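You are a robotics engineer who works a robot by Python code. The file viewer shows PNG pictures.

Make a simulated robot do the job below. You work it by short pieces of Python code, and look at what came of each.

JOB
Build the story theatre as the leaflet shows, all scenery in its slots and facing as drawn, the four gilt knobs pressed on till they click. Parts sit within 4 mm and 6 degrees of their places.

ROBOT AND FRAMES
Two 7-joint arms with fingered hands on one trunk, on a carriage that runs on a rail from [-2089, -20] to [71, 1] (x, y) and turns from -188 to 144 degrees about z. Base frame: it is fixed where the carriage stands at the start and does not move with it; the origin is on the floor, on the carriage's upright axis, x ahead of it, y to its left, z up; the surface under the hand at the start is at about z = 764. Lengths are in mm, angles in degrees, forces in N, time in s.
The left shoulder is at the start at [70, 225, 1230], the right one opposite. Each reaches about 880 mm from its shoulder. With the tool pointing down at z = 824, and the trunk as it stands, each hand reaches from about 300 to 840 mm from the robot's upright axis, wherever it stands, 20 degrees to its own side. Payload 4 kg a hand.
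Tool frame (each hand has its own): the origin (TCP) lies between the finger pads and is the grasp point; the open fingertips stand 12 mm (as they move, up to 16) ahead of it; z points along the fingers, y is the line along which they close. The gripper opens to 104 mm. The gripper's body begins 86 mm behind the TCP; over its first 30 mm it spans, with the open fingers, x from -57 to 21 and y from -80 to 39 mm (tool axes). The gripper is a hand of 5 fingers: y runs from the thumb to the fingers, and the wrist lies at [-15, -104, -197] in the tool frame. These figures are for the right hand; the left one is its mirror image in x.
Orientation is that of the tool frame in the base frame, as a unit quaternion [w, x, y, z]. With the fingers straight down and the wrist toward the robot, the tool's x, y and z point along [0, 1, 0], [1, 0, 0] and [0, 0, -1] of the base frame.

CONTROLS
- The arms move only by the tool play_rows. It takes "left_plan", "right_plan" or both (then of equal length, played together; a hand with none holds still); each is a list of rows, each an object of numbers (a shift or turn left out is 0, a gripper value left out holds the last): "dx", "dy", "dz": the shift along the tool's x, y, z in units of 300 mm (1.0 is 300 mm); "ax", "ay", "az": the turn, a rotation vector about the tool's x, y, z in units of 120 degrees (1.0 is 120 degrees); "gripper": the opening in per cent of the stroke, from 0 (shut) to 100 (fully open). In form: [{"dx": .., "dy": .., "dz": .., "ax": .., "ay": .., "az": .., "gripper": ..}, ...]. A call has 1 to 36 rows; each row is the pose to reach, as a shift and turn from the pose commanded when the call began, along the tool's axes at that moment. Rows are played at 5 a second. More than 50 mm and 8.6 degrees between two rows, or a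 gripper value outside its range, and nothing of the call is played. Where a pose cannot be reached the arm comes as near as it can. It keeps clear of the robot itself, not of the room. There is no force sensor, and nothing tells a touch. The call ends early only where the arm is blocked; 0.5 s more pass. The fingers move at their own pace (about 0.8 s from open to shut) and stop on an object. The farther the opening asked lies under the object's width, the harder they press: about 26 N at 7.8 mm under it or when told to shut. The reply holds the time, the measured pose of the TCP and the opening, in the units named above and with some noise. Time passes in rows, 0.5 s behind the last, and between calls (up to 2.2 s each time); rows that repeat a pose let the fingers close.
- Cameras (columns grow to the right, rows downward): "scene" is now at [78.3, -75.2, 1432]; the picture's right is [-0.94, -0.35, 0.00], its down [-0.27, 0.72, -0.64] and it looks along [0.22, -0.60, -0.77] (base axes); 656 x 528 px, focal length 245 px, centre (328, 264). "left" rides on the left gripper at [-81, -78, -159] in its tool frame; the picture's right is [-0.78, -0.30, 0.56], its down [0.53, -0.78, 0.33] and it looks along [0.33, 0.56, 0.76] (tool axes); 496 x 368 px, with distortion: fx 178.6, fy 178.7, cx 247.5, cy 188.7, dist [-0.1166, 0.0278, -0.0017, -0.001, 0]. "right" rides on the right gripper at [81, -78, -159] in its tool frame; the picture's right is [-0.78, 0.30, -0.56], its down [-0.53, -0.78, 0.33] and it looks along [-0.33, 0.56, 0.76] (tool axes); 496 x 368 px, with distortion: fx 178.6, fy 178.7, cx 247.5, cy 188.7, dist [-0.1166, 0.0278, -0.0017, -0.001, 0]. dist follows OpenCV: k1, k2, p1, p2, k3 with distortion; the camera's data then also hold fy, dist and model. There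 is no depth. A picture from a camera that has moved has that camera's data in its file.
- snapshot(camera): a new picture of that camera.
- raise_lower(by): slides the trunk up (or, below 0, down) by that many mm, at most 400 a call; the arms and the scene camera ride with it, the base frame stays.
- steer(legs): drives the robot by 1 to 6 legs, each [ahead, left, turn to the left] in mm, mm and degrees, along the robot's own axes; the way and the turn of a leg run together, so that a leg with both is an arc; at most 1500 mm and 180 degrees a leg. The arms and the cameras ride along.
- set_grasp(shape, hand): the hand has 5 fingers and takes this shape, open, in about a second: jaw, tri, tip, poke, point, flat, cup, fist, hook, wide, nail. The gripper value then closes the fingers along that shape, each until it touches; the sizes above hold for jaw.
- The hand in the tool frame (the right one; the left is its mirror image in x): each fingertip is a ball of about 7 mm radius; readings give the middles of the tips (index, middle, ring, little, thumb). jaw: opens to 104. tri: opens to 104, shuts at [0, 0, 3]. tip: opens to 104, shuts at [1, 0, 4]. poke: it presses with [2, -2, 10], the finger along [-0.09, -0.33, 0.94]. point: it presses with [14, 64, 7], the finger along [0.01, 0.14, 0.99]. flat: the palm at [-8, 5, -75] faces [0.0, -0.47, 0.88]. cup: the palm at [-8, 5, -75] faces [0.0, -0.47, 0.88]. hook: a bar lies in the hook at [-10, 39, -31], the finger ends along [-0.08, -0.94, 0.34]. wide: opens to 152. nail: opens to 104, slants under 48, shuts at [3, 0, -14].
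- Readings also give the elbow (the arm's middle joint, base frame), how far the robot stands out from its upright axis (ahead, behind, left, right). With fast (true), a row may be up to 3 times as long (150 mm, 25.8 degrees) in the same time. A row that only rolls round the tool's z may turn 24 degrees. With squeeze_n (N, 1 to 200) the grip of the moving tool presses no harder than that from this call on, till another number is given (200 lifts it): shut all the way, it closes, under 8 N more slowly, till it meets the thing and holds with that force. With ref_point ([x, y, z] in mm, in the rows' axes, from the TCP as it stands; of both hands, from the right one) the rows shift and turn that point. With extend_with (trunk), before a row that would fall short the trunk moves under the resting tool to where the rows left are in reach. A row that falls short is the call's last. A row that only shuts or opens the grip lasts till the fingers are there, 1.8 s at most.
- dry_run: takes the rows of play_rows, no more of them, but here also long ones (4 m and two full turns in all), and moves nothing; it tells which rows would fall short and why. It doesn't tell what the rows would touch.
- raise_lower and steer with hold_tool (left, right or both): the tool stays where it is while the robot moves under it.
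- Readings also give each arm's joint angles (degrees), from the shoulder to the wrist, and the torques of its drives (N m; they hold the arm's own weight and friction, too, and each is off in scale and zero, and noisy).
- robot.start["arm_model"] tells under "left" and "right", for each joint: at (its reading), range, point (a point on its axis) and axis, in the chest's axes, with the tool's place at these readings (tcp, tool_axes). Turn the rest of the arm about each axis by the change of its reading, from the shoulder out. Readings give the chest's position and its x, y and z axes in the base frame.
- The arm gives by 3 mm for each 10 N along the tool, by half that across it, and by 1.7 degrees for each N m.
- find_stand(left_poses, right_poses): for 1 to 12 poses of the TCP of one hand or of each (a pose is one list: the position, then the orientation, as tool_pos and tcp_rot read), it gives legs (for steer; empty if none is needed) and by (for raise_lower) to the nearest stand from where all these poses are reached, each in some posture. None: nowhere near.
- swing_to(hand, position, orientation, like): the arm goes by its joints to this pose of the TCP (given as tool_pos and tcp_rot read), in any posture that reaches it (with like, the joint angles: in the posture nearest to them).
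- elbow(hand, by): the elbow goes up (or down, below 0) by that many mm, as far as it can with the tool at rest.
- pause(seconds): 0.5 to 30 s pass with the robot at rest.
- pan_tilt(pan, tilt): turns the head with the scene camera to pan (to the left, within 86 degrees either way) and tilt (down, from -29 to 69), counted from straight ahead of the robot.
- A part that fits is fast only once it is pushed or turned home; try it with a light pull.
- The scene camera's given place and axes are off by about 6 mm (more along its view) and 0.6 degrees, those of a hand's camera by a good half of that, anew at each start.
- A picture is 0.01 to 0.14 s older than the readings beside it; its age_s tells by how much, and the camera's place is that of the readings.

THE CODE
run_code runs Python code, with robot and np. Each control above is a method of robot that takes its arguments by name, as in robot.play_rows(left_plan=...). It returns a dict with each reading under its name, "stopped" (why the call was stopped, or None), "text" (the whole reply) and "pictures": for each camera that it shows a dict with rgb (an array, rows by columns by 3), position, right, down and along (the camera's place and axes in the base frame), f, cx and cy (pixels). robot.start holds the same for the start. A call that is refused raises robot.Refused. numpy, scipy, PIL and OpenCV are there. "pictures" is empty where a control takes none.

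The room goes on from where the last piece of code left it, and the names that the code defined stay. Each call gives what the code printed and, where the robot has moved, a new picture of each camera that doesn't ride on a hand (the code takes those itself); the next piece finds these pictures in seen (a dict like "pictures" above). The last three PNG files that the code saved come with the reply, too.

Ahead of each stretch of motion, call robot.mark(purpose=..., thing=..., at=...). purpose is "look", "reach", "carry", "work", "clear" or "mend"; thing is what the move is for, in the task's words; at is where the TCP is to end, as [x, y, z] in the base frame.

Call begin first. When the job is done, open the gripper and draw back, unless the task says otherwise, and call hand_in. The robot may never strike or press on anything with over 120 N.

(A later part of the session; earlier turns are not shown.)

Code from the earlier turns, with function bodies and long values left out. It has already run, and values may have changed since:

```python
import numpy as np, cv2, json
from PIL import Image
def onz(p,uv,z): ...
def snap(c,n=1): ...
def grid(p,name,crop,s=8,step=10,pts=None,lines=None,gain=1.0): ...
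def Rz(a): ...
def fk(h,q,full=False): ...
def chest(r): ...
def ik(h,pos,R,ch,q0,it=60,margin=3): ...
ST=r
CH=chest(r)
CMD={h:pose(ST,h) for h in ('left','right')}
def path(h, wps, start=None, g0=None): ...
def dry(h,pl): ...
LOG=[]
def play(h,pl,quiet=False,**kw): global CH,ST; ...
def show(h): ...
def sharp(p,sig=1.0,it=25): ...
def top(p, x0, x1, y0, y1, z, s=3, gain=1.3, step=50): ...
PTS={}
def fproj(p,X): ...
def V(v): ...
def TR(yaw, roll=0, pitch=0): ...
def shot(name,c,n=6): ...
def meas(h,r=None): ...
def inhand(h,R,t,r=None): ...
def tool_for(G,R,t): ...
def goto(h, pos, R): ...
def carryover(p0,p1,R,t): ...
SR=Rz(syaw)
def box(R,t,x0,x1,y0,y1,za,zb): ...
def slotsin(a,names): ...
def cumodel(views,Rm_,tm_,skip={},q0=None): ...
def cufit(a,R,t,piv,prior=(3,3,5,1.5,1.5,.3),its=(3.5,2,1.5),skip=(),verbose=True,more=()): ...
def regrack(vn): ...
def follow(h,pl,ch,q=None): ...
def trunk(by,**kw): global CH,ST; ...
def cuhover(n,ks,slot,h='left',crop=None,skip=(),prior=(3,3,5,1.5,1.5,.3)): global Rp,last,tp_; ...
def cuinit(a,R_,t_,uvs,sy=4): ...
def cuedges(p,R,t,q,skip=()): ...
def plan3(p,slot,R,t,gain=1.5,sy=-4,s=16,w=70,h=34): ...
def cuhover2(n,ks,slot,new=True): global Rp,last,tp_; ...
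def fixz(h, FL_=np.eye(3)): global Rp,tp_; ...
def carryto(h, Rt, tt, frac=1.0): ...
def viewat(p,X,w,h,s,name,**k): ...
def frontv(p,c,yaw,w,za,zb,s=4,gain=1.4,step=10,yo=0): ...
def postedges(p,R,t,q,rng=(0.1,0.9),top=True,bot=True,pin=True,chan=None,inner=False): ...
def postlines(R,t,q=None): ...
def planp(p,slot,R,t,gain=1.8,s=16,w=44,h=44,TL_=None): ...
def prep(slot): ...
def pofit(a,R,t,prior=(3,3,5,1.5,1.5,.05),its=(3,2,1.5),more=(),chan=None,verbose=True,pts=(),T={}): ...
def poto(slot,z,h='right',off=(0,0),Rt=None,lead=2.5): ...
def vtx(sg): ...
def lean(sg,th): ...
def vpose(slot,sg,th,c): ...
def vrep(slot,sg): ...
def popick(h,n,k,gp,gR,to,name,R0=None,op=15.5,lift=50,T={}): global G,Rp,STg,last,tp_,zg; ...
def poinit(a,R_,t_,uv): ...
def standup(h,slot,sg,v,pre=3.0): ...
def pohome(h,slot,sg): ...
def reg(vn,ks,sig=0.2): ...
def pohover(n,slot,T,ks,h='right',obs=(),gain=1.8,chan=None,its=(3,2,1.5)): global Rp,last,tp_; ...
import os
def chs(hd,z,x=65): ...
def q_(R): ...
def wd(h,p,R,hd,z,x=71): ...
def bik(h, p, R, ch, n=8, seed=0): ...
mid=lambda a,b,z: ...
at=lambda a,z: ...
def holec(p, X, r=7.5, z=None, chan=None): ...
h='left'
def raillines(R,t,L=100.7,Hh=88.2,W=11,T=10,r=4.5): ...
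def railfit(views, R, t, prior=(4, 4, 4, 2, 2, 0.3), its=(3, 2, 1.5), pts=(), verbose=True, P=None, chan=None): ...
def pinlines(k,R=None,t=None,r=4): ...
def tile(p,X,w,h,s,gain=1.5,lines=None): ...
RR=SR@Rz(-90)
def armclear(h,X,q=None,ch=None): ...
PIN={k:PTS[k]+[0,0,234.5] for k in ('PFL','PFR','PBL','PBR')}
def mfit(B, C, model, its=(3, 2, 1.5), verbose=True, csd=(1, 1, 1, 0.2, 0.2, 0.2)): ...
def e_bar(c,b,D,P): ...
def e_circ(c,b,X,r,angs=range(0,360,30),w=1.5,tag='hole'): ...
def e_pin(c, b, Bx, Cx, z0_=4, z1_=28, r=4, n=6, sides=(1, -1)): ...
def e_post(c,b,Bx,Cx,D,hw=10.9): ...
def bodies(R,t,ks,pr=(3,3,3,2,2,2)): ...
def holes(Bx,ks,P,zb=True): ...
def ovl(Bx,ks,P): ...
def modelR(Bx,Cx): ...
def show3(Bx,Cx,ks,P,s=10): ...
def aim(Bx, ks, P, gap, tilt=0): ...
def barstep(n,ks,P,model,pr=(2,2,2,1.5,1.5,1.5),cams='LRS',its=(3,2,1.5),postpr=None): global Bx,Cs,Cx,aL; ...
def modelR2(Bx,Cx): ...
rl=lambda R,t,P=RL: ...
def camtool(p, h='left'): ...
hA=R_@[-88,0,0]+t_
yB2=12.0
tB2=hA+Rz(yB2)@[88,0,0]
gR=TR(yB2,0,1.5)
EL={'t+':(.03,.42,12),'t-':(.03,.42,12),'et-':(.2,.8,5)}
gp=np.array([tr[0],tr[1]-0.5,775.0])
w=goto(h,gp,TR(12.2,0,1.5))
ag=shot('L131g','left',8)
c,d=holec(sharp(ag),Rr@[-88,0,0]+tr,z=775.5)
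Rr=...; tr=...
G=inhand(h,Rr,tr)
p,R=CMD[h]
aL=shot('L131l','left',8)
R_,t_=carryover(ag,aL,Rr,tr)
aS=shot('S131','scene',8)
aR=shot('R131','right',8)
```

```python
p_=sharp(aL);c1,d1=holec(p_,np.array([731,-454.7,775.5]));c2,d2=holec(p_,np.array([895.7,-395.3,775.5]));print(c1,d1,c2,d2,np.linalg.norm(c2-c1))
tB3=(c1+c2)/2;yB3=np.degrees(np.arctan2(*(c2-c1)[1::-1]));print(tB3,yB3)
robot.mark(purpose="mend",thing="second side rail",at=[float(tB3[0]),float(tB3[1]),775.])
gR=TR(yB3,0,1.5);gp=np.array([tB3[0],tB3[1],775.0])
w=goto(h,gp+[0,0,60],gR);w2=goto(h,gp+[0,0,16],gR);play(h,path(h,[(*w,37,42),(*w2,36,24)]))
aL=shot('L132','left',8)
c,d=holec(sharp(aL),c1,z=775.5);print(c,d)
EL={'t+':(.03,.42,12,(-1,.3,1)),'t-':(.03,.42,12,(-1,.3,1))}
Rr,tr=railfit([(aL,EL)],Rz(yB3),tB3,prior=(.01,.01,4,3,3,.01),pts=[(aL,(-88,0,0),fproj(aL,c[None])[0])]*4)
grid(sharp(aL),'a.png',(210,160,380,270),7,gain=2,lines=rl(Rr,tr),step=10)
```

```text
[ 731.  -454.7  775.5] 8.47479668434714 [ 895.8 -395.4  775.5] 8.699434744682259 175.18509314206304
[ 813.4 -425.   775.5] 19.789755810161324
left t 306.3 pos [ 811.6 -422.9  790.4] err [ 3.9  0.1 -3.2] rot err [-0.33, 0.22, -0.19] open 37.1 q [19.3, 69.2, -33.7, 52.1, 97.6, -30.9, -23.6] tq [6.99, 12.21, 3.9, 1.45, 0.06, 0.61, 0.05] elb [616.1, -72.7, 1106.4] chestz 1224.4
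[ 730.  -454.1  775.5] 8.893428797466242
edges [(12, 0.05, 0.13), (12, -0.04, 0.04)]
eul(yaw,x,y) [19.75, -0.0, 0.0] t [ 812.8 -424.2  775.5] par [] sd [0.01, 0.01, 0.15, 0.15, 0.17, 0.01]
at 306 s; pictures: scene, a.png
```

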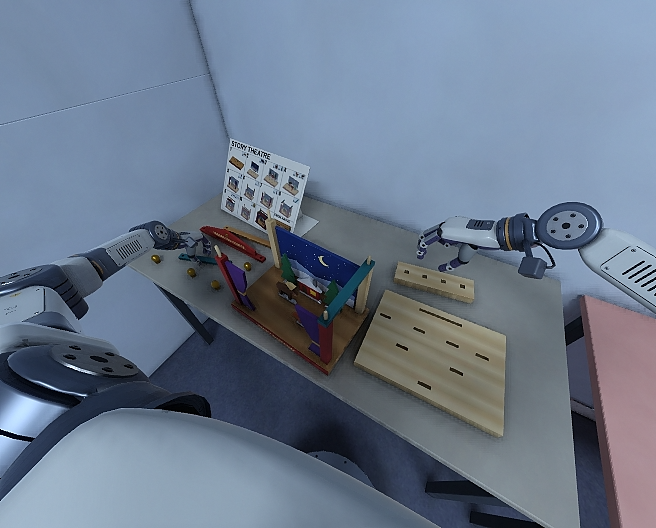

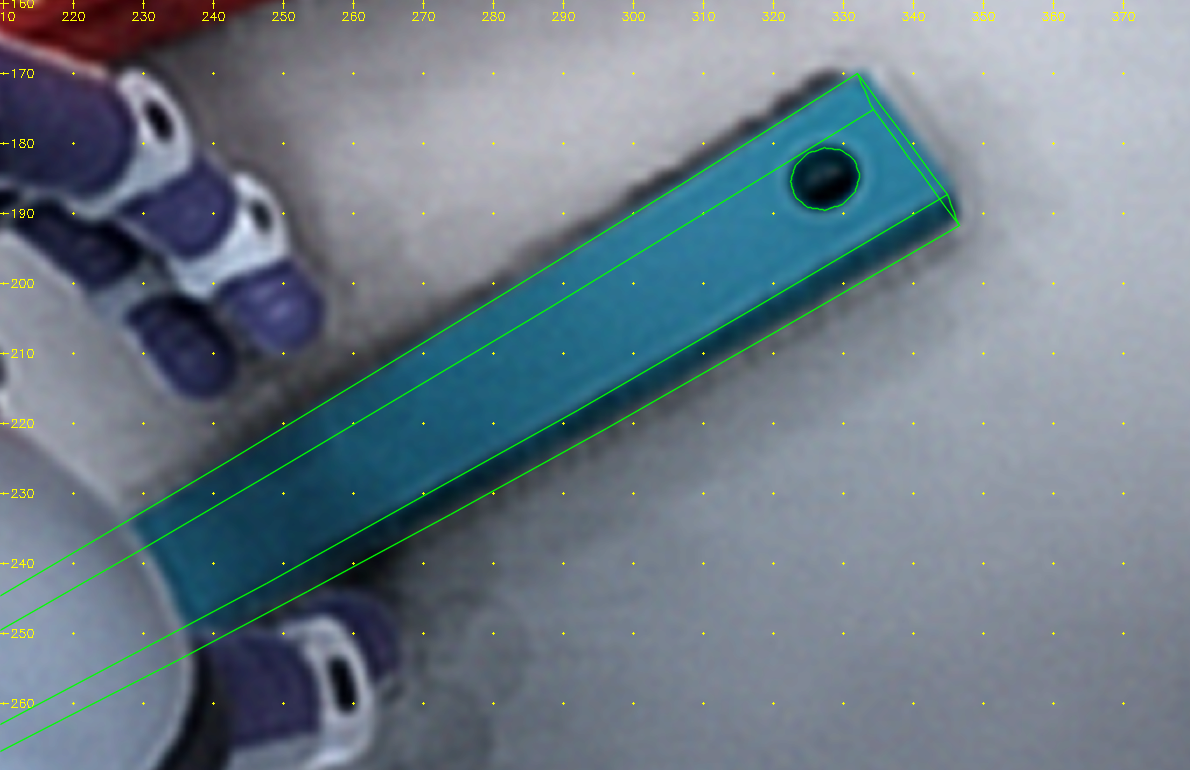

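```python
gp=np.array([tr[0],tr[1]-0.8,773.2]);w=goto(h,gp,TR(19.8,0,1.5))
play(h,path(h,[(w[0]+[0,0,5],w[1],33,12),(*w,31,2.5)]));p,R=meas(h);print([p+R@np.array(t) for t in ST['left_fingertips']])
a=shot('L133','left',8);print(camtool(a)-camtool(aL), np.array(a['position'])-np.array(aL['position']))
grid(sharp(a),'a.png',(210,180,300,270),12,gain=2,lines=None,step=10)
```

```text
left t 307.5 pos [ 813.4 -426.3  777.2] err [ 4.4 -1.1  0.8] rot err [-0.04, 0.05, 0.15] open 30.9 q [21.5, 66.5, -34.2, 48.6, 95.8, -31.3, -24.5] tq [6.57, 11.36, 2.91, 1.29, -0.14, 0.21, 0.01] elb [607.9, -87.1, 1096.0] chestz 1224.7
[array([ 813.1, -451.5,  773.6]), array([ 829.1, -445. ,  773.3]), array([ 833.8, -410.1,  833.1]), array([ 843.7, -405.2,  839.1]), array([ 805.7, -405.6,  773.6])]
[  0.8  -7.1 -13.7] [  0.8  -7.1 -13.7]
at 308 s; pictures: scene, a.png
```

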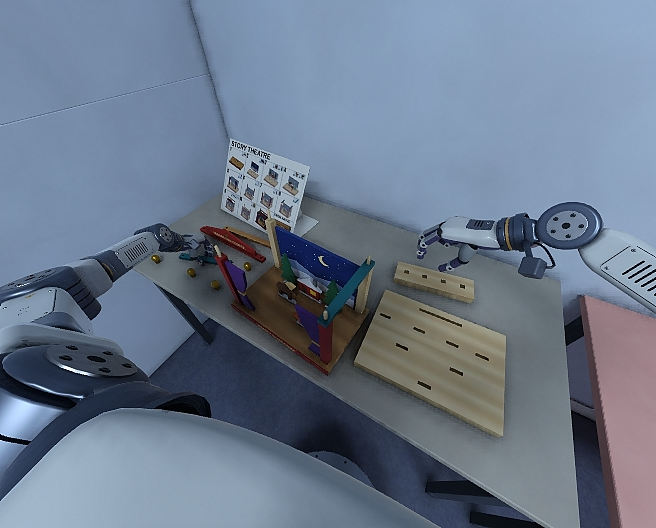

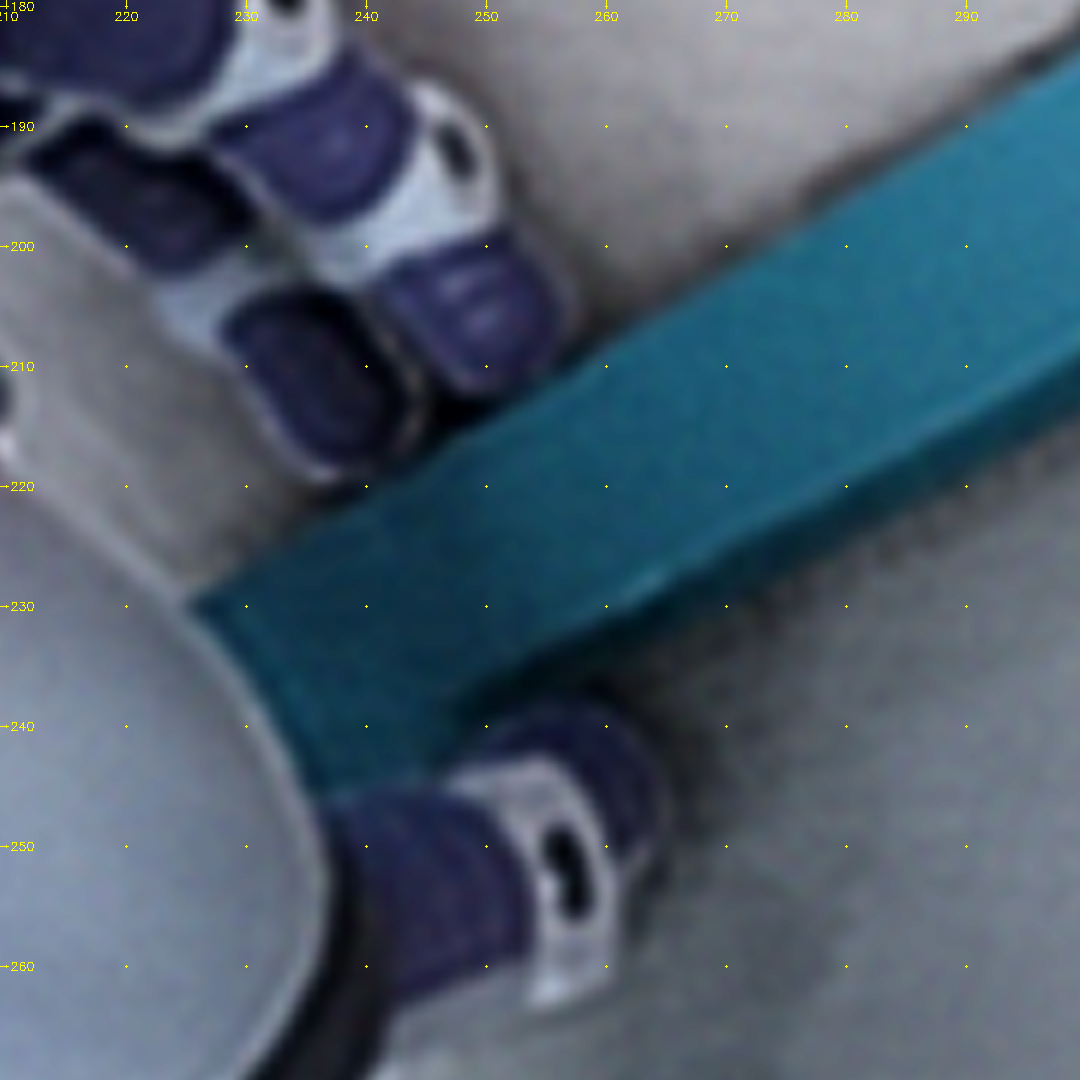

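```python
p,R=CMD[h];play(h,path(h,[(p+[0,0,0.6],R,14)]));print(ST['left_fingertips'])
ag=shot('L134g','left',8)
c,d=holec(sharp(ag),Rr@[-88,0,0]+tr,z=776);print(c,d)
Rr,tr=railfit([(ag,EL)],Rr,tr+(c-(Rr@[-88,0,0]+tr)),prior=(.01,.01,4,3,3,.01),pts=[(ag,(-88,0,0),fproj(ag,c[None])[0])]*4)
print(inhand(h,Rr,tr))
robot.mark(purpose="carry",thing="second side rail",at=[547.,-438.,1004.])
p,R=CMD[h];play(h,path(h,[(p+[0,0,14],R,None,7),(p+[-8,0,45],R,None,17)]));print(ST['left_fingertips'])
aL=shot('L134l','left',8);R_,t_=carryover(ag,aL,Rr,tr)
grid(sharp(aL),'a.png',(210,160,380,270),7,gain=2,lines=rl(R_,t_),step=10)
grid(sharp(ag),'b.png',(210,160,380,270),7,gain=2,lines=rl(Rr,tr),step=10)
```

```text
left t 308.9 pos [ 813.  -426.2  776. ] err [ 4. -1. -1.] rot err [-0.04, 0.05, 0.17] open 18.6 q [21.3, 66.7, -34.3, 48.9, 95.8, -31.2, -24.3] tq [6.43, 10.51, 3.69, 1.55, 0.19, 0.51, -0.03] elb [608.6, -82.3, 1094.7] chestz 1224.6
[[-9.0, 16.1, 3.4], [8.8, 16.1, 3.3], [25.0, -7.4, -60.9], [35.2, -7.7, -64.9], [0.1, -15.6, 2.1]]
[ 729.4 -455.5  776. ] 8.989593063144625
edges [(12, 0.02, 0.19), (12, 0.02, 0.04)]
eul(yaw,x,y) [20.02, -0.0, 0.0] t [ 812.1 -425.3  776. ] par [] sd [0.01, 0.01, 0.15, 0.14, 0.17, 0.01]
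(array([[ 1.,  0.,  0.],
       [ 0., -1.,  0.],
       [ 0., -0., -1.]]), array([-0.5, -1.2, -0. ]))
left t 310.2 pos [ 804.1 -426.   821.8] err [ 3.1 -0.8 -0.2] rot err [0.09, -0.05, 0.15] open 18.8 q [19.0, 73.9, -35.1, 59.3, 92.7, -31.6, -13.5] tq [7.2, 11.69, 4.69, 0.83, 0.13, 0.55, -0.04] elb [625.3, -61.5, 1130.5] chestz 1224.6
[[-9.0, 16.1, 3.4], [8.8, 16.1, 3.3], [25.1, -4.7, -66.5], [37.1, -4.7, -70.5], [0.0, -15.9, 3.1]]
at 310 s; pictures: scene, a.png, b.png
```

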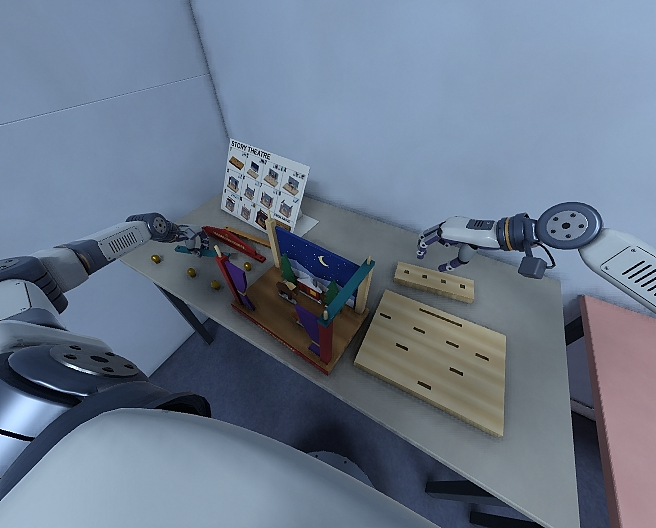

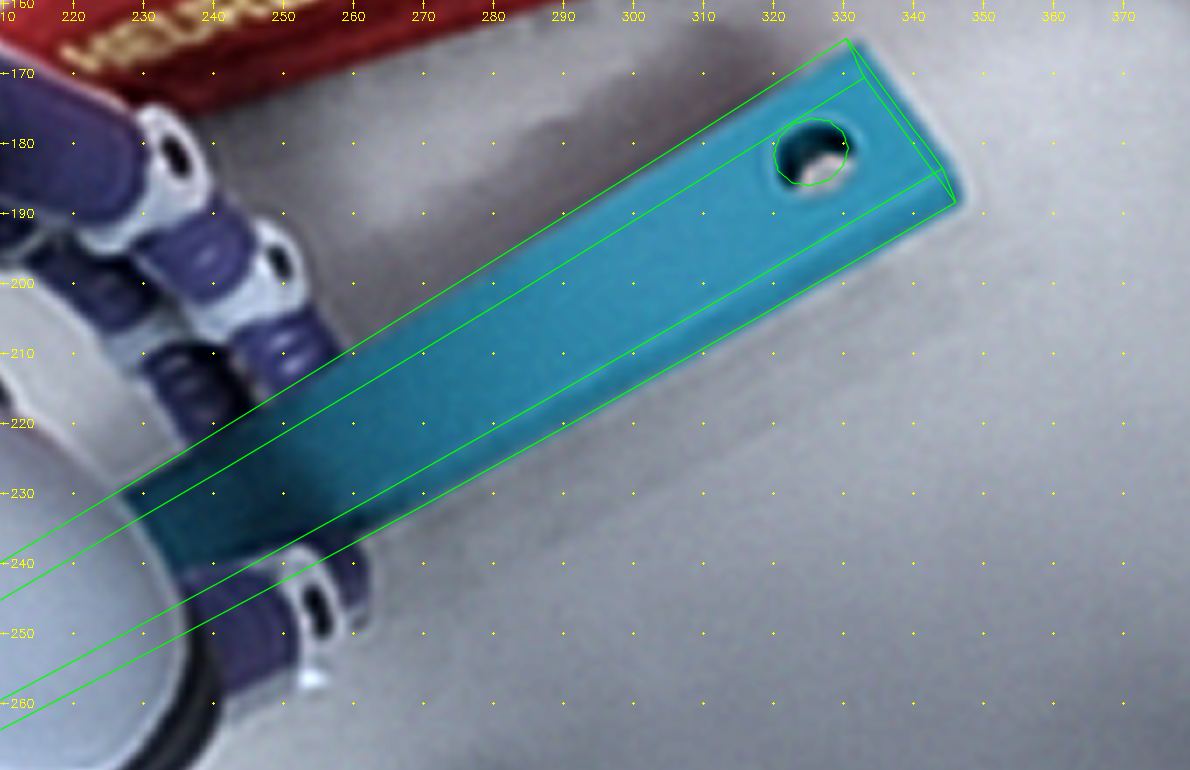

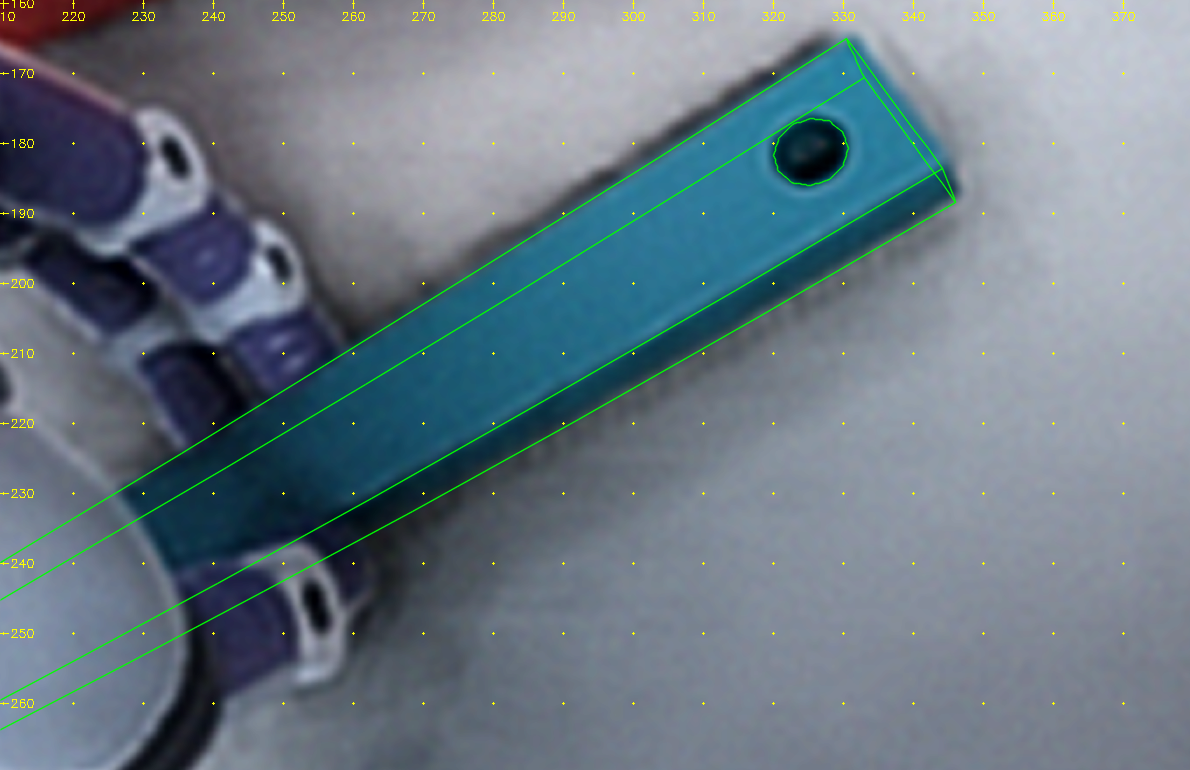

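```python
EL={'b+':(.03,.42,12,(-1,.3,1)),'t-':(.03,.42,12,(-1,.3,1))}
G=inhand(h,R_,t_);cL=mid('PFL','PBL',1047.)
W=[(*tool_for(G,Rz(-12),[770,-430,925]),None,36),(*tool_for(G,Rz(-65),[690,-440,1035]),None,36),(*tool_for(G,RR,cL+SR@[48,0,3]),None,28)]
pl=path(h,W);o=follow(h,pl,CH);print([round(m) for q,e,m in o],[armclear(h,PIN['PFL'],q) for q,e,m in o])
play(h,pl);print(ST['left_fingertips'])
b=shot('L135','left',8);aS=shot('S135','scene',8);aR=shot('R135','right',8)
R_,t_=carryover(aL,b,R_,t_);aL=b
LN=rl(R_,t_)+pinlines('PFL')+pinlines('PBL')
grid(sharp(aL),'a.png',(150,100,380,290),5,gain=1.6,lines=LN,step=10)
viewat(aR,t_-[20,0,20],100,80,11,'b.png',gain=1.3,lines=LN,step=10)
viewat(aS,t_-[20,0,20],110,100,9,'c.png',gain=1.6,lines=LN,step=10)
```

```text
[60, 57, 54, 53, 52, 44, 37, 30, 23, 16, 10, 7, 4, 3, 3] [219, 229, 239, 248, 250, 251, 249, 246, 241, 236, 230, 223, 214, 210, 210]
left t 313.7 pos [ 598.2 -443.  1050.6] err [ 3.5 -2.2 -1. ] rot err [-0.31, 0.05, -0.05] open 18.6 q [64.1, 64.2, -42.5, 62.5, 108.5, -113.0, -95.0] tq [11.51, 4.67, 4.46, 2.29, 0.95, -0.1, 0.05] elb [608.5, -168.3, 1167.8] chestz 1224.2
[[-9.1, 14.9, 4.1], [8.8, 16.1, 3.3], [25.5, -4.6, -65.2], [37.1, -4.7, -70.5], [0.0, -15.9, 3.1]]
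at 314 s; pictures: scene, a.png, b.png, c.png
```

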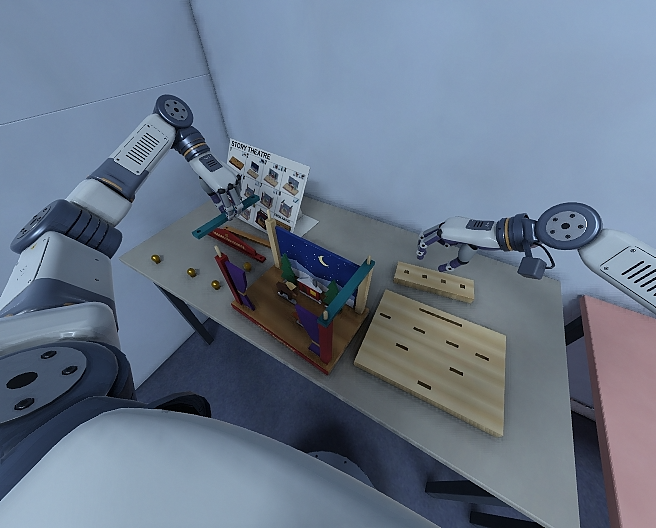

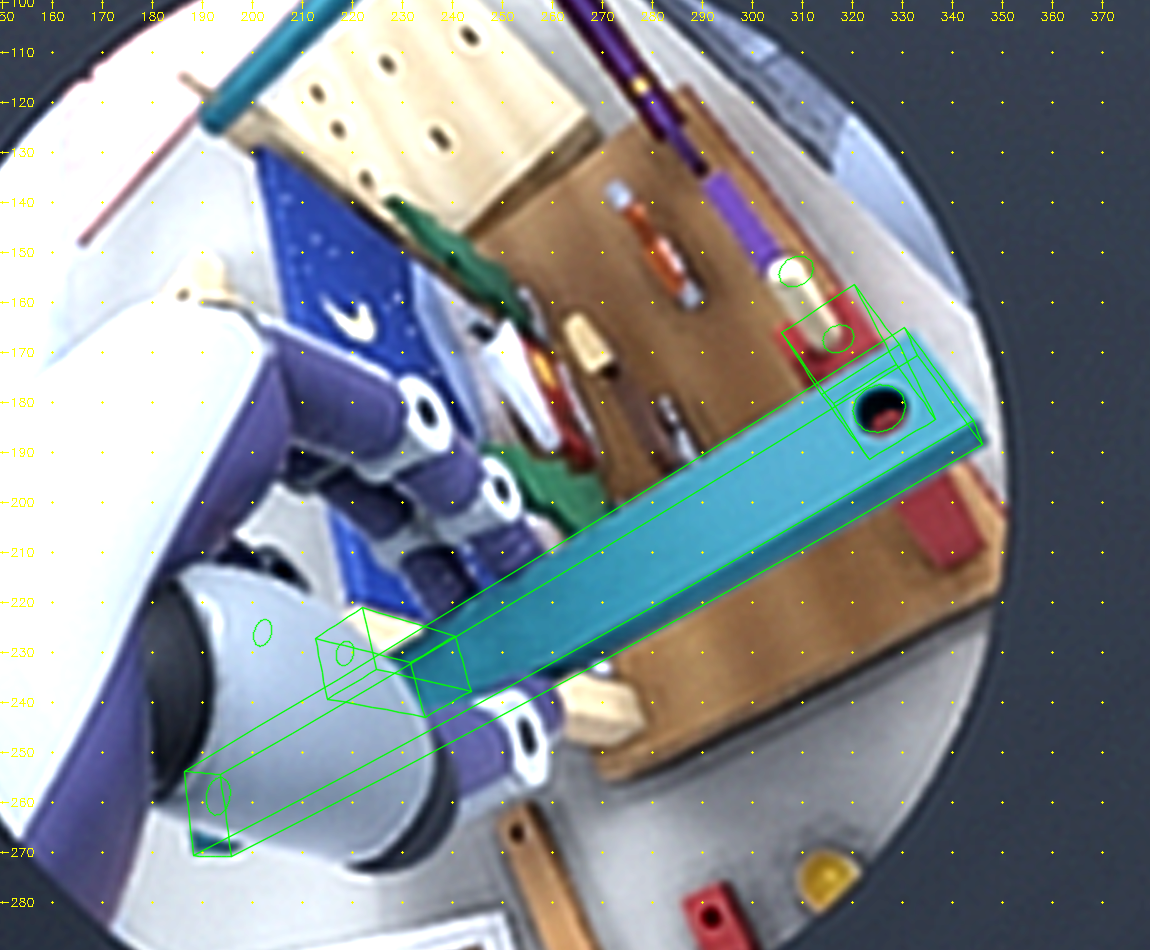

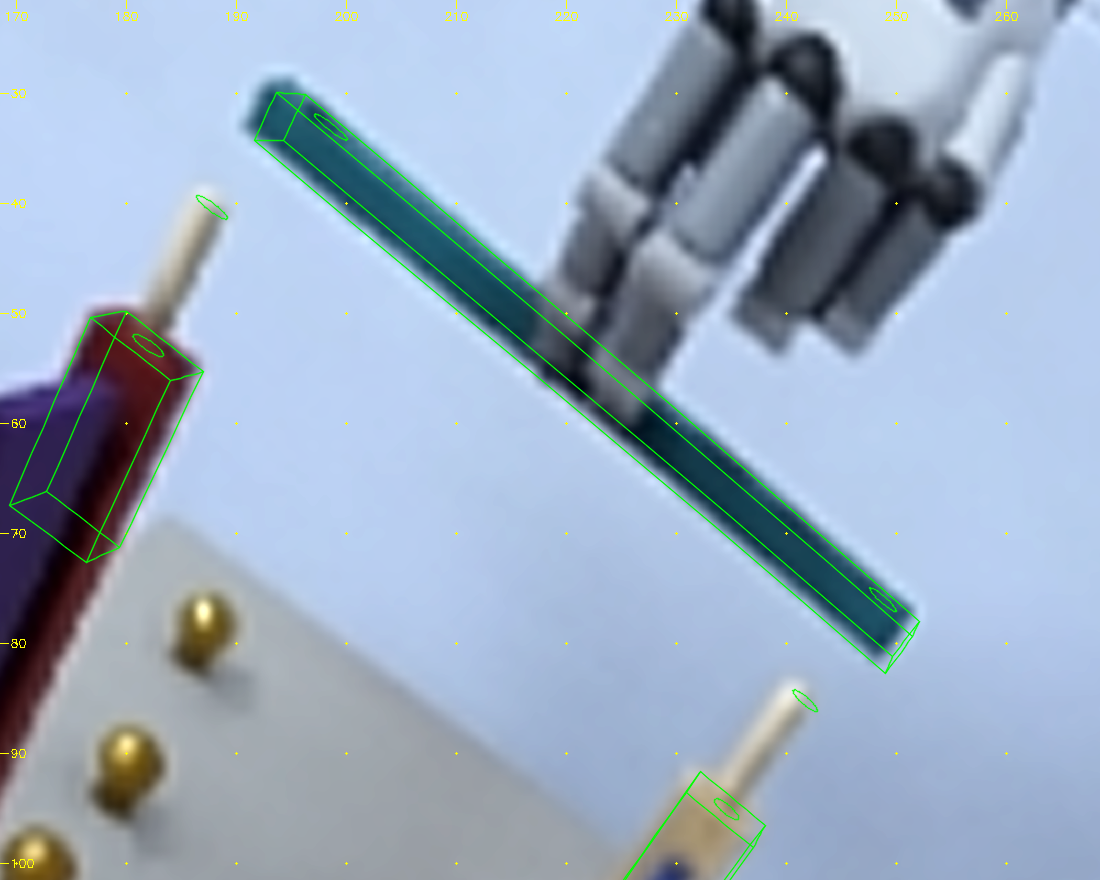

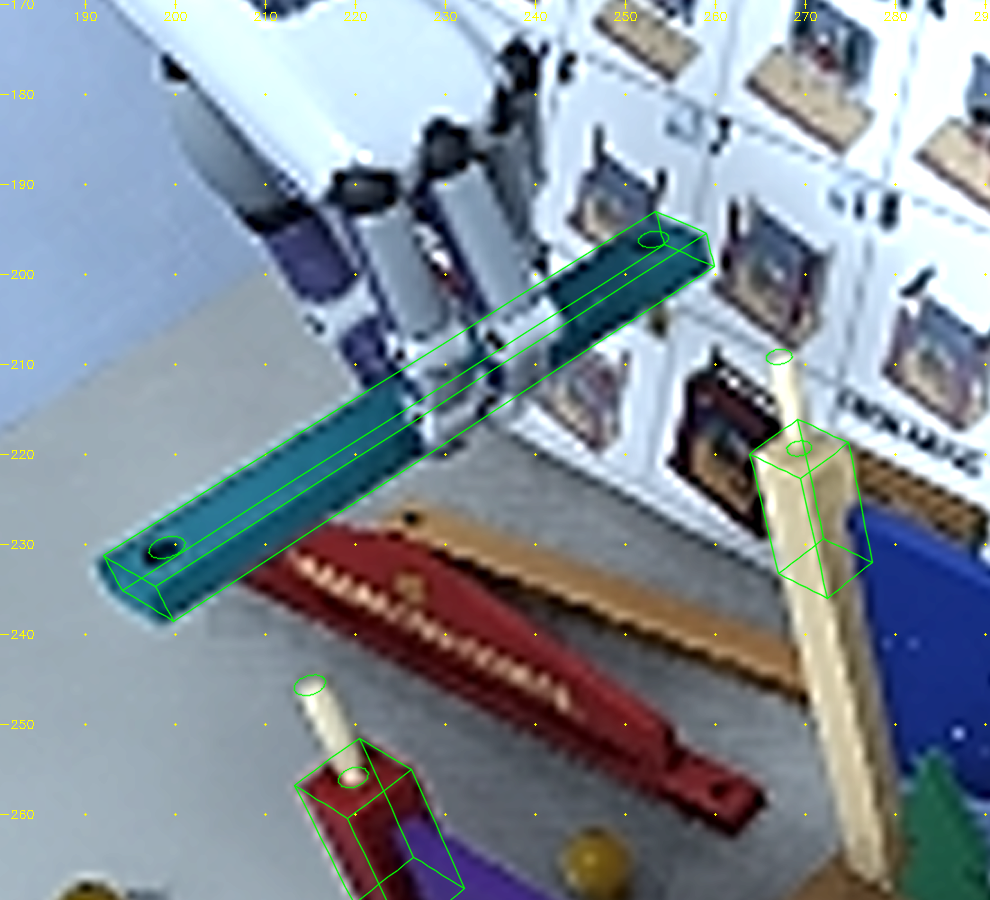

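```python
Image.fromarray(cv2.resize(aL['rgb'],None,fx=2,fy=2,interpolation=cv2.INTER_CUBIC)).save('a.png')
b=snap('left',1);Image.fromarray(cv2.resize(b['rgb'],None,fx=2,fy=2,interpolation=cv2.INTER_CUBIC)).save('b.png')
grid(aS,'c.png',(100,70,280,260),5,gain=1.5,step=0)
W=[(*tool_for(G,RR,cL),None,16),(*tool_for(G,RR,cL-[0,0,44]),None,16)]
pl=path(h,W)
for q,e,m in follow(h,pl,CH): print(q,round(m))
print(dry(h,pl));print(ST['text'])
```

```text
[  62.6   65.   -42.1   66.7  110.1 -111.3  -91.8] 4
[  61.5   65.5  -41.9   69.7  111.1 -109.9  -89.8] 5
[  60.4   65.9  -41.7   72.5  112.  -108.4  -87.9] 7
[  59.5   66.2  -41.6   75.2  112.8 -107.   -86. ] 8
[  57.8   66.4  -41.9   75.4  112.6 -105.4  -87.3] 10
[  56.1   66.5  -42.2   75.4  112.4 -103.8  -88.6] 11
[  54.5   66.5  -42.6   75.2  112.1 -102.3  -89.9] 13
every row is in reach
left fingertips at the last pose, as now bent (base frame): [[537.0, -429.0, 1000.0], [535.0, -447.0, 1001.0], [556.0, -464.0, 1069.0], [556.0, -476.0, 1075.0], [567.0, -440.0, 1000.0]]
time_s: 313.7
left_tool_pos: [598.2, -443.0, 1050.6]
left_tcp_rot: [-0.011, -0.684, 0.729, 0.005]
left_opening: 18.6
left_shape: tri
left_fingertips: [[-9.1, 14.9, 4.1], [8.8, 16.1, 3.3], [25.5, -4.6, -65.2], [37.1, -4.7, -70.5], [0.0, -15.9, 3.1]]
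left_joint angles: [64.1, 64.2, -42.5, 62.5, 108.5, -113.0, -95.0]
left_joint torques: [11.51, 4.67, 4.46, 2.29, 0.95, -0.1, 0.05]
left_elbow: [608.5, -168.3, 1167.8]
right_tool_pos: [98.7, -562.5, 1031.5]
right_tcp_rot: [0.103, 0.737, 0.662, 0.093]
right_opening: 37.1
right_shape: tri
right_fingertips: [[9.1, 24.7, 3.4], [-8.9, 25.8, 4.1], [-24.7, -6.9, -55.1], [-37.0, -8.6, -62.1], [-0.6, -26.1, 2.7]]
right_joint angles: [77.8, 38.7, -78.2, 93.7, 107.6, -47.4, -34.2]
right_joint torques: [16.74, 2.03, 9.73, 1.83, 0.53, 0.6, 0.08]
right_elbow: [-321.5, -382.9, 1167.2]
left joints allow a turn about the tool's z of: [70.0, -180.0]
trunk travel left (down, up): [-720.0, 220.0]
robot x, y, heading: [65.0, 0.8, -84.4]
stands out: [625.0, 334.0, 648.0, 2377.0]
chest position: [65.1, 2.3, 1224.2]
chest axes: [[0.0972, -0.9953, 0.0002], [0.9953, 0.0972, 0.0001], [-0.0001, 0.0002, 1.0]]
head pan, tilt: [25.0, 48.1]
at 314 s; pictures: scene, a.png, b.png, c.png
```

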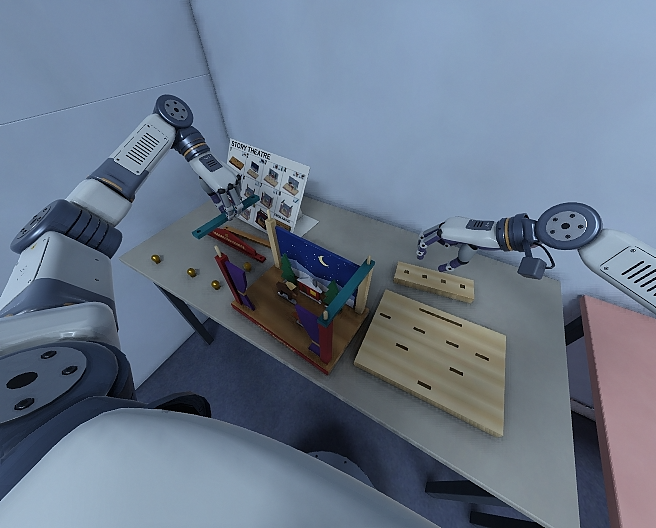

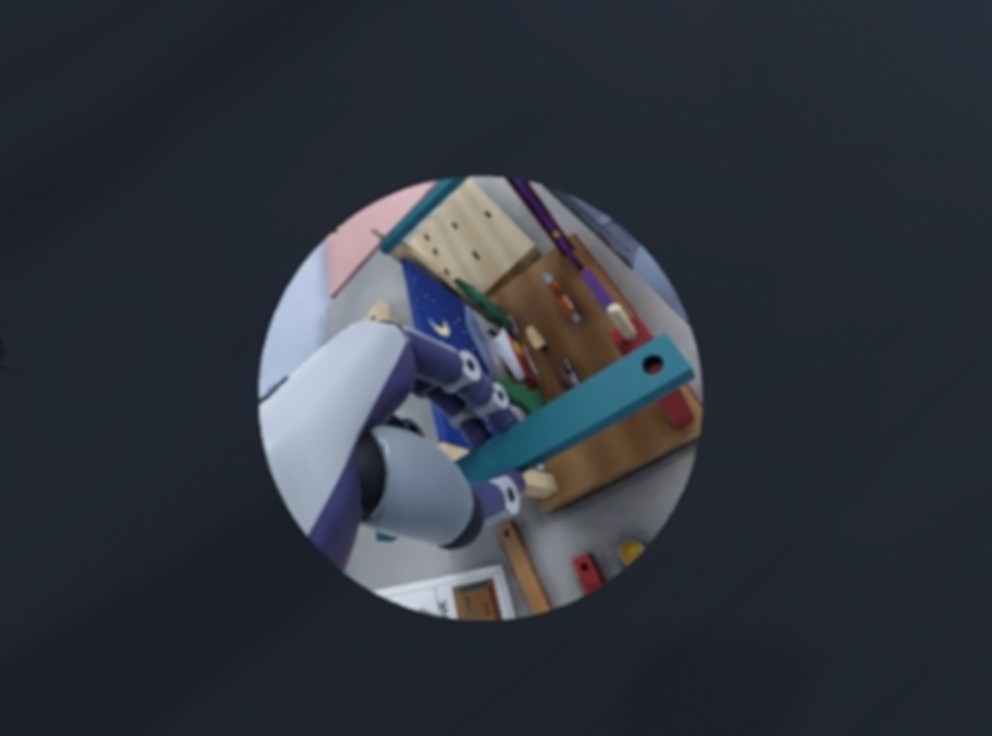

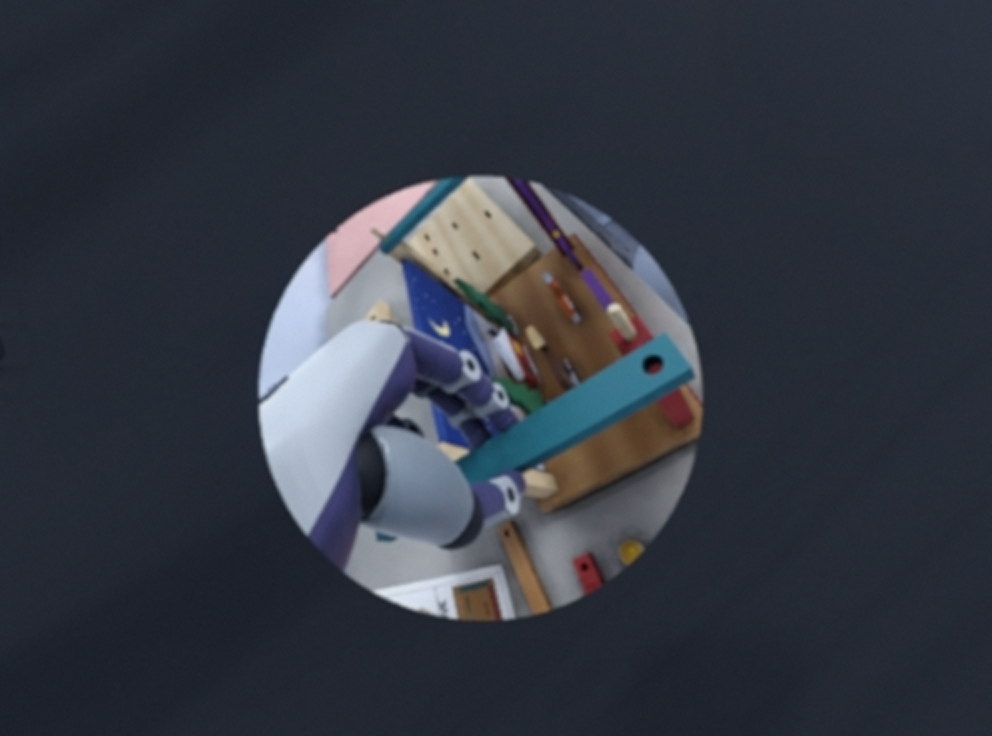

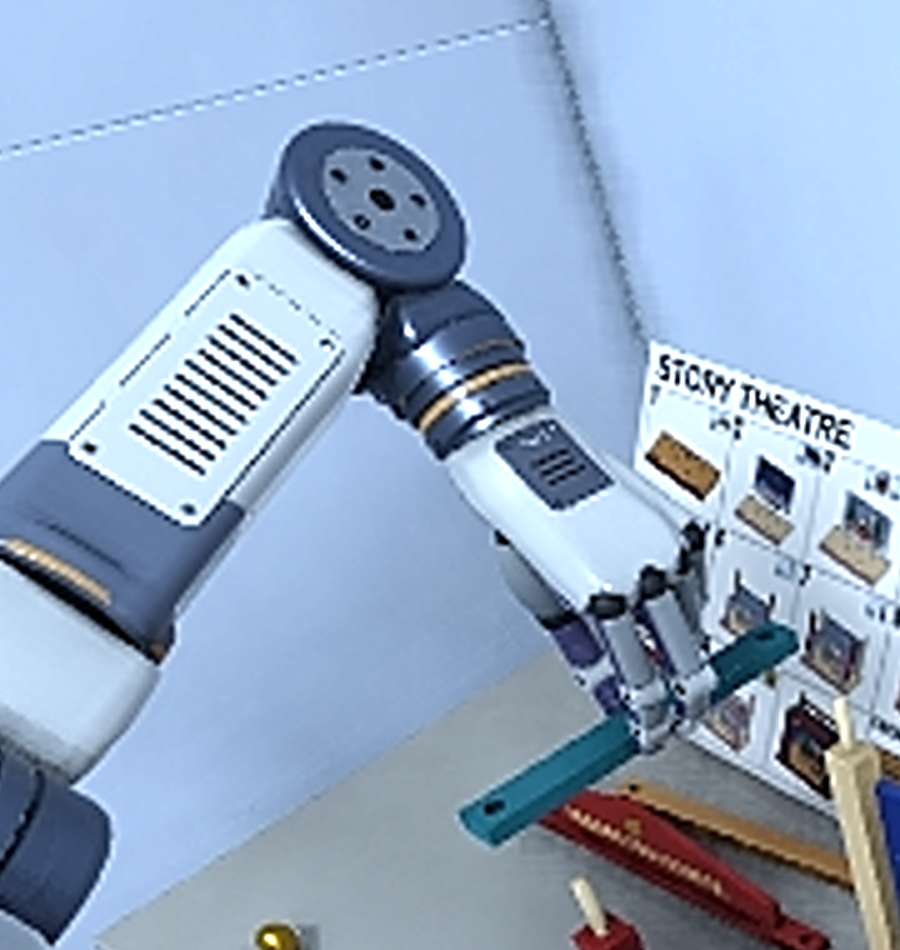

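```python
def nullmove(h,q,p,R,ch,dz):
    q=np.array(q,float);z0_=(ch[0]+ch[1]@fk(h,q,True)[2][3])[2];out=[]
    for i in range(200):
        T,RT,pts,axs=fk(h,q,True);J=np.vstack([np.cross(axs,T-pts).T,200*axs.T]);n=np.linalg.svd(J)[2][-1]
        e0=(ch[1]@pts[3])[2];e1=(ch[1]@fk(h,q+0.2*n,True)[2][3])[2];n=n*np.sign(e1-e0)*np.sign(dz)
        if abs(e1-e0)<1e-2: break
        q,e=ik(h,p,R,ch,q+1.5*n)
        if abs((ch[0]+ch[1]@fk(h,q,True)[2][3])[2]-z0_)>=abs(dz): break
    return q
def camgap(h,q):
    T,RT,pts,axs=fk(h,np.array(q,float),True);X=T+RT@[-81 if h=='left' else 81,-78,-159];A,B=pts[3],pts[5]
    t=np.clip((X-A)@(B-A)/((B-A)@(B-A)),0,1);return round(np.linalg.norm(A+t*(B-A)-X))
p,R=meas(h);print(camgap(h,ST['left_joint angles']))
for dz in (50,100,150,200):
    q=nullmove(h,ST['left_joint angles'],p,R,CH,dz);o=follow(h,pl,CH,q);print(dz,q,camgap(h,q),[(round(m),camgap(h,q)) for q,e,m in o])
```

```text
17
50 [  86.2   68.8  -80.    62.3  123.7 -103.5  -99.8] 31 [(13, 29), (15, 30), (16, 31), (18, 32), (19, 35), (21, 39), (23, 42)]
100 [ 110.9   67.3 -119.    62.3  138.3  -96.1 -106.4] 46 [(21, 45), (22, 45), (24, 46), (25, 47), (27, 50), (27, 53), (26, 56)]
150 [ 126.5   60.6 -149.5   62.3  154.   -90.5 -114.8] 60 [(3, 57), (3, 57), (3, 57), (3, 58), (3, 61), (3, 64), (3, 66)]
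200 [ 126.5   60.6 -149.5   62.3  154.   -90.5 -114.8] 60 [(3, 57), (3, 57), (3, 57), (3, 58), (3, 61), (3, 64), (3, 66)]
at 314 s; pictures: none, as the robot has not moved
```

```python
r=robot.elbow(hand='left',by=100);ST=r;CH=chest(r);LOG.append(r['text']);print(r['stopped']);show('left');print(ST['left_fingertips'],camgap(h,ST['left_joint angles']))
b=shot('L136','left',8);aS=shot('S136','scene',8);aR=shot('R136','right',8)
R_,t_=carryover(aL,b,R_,t_);aL=b
LN=rl(R_,t_)+pinlines('PFL')+pinlines('PBL')
grid(sharp(aL),'a.png',(0,0,496,368),2.5,gain=1.3,lines=LN,step=0)
```

```text
None
left t 315.8 pos [ 599.6 -444.4 1050.5] err [ 4.9 -3.6 -1.1] rot err [-0.3, 0.22, 0.11] open 19.3 q [108.8, 67.9, -115.4, 62.5, 136.9, -96.8, -105.5] tq [10.3, -3.97, 4.63, -0.49, 0.93, -0.21, 0.0] elb [617.2, -156.4, 1261.8] chestz 1223.3
[[-8.2, 14.7, 2.9], [8.8, 16.1, 3.3], [25.5, -4.6, -65.2], [37.1, -4.7, -70.5], [-0.4, -15.8, 1.3]] 44
at 316 s; pictures: scene, a.png
```

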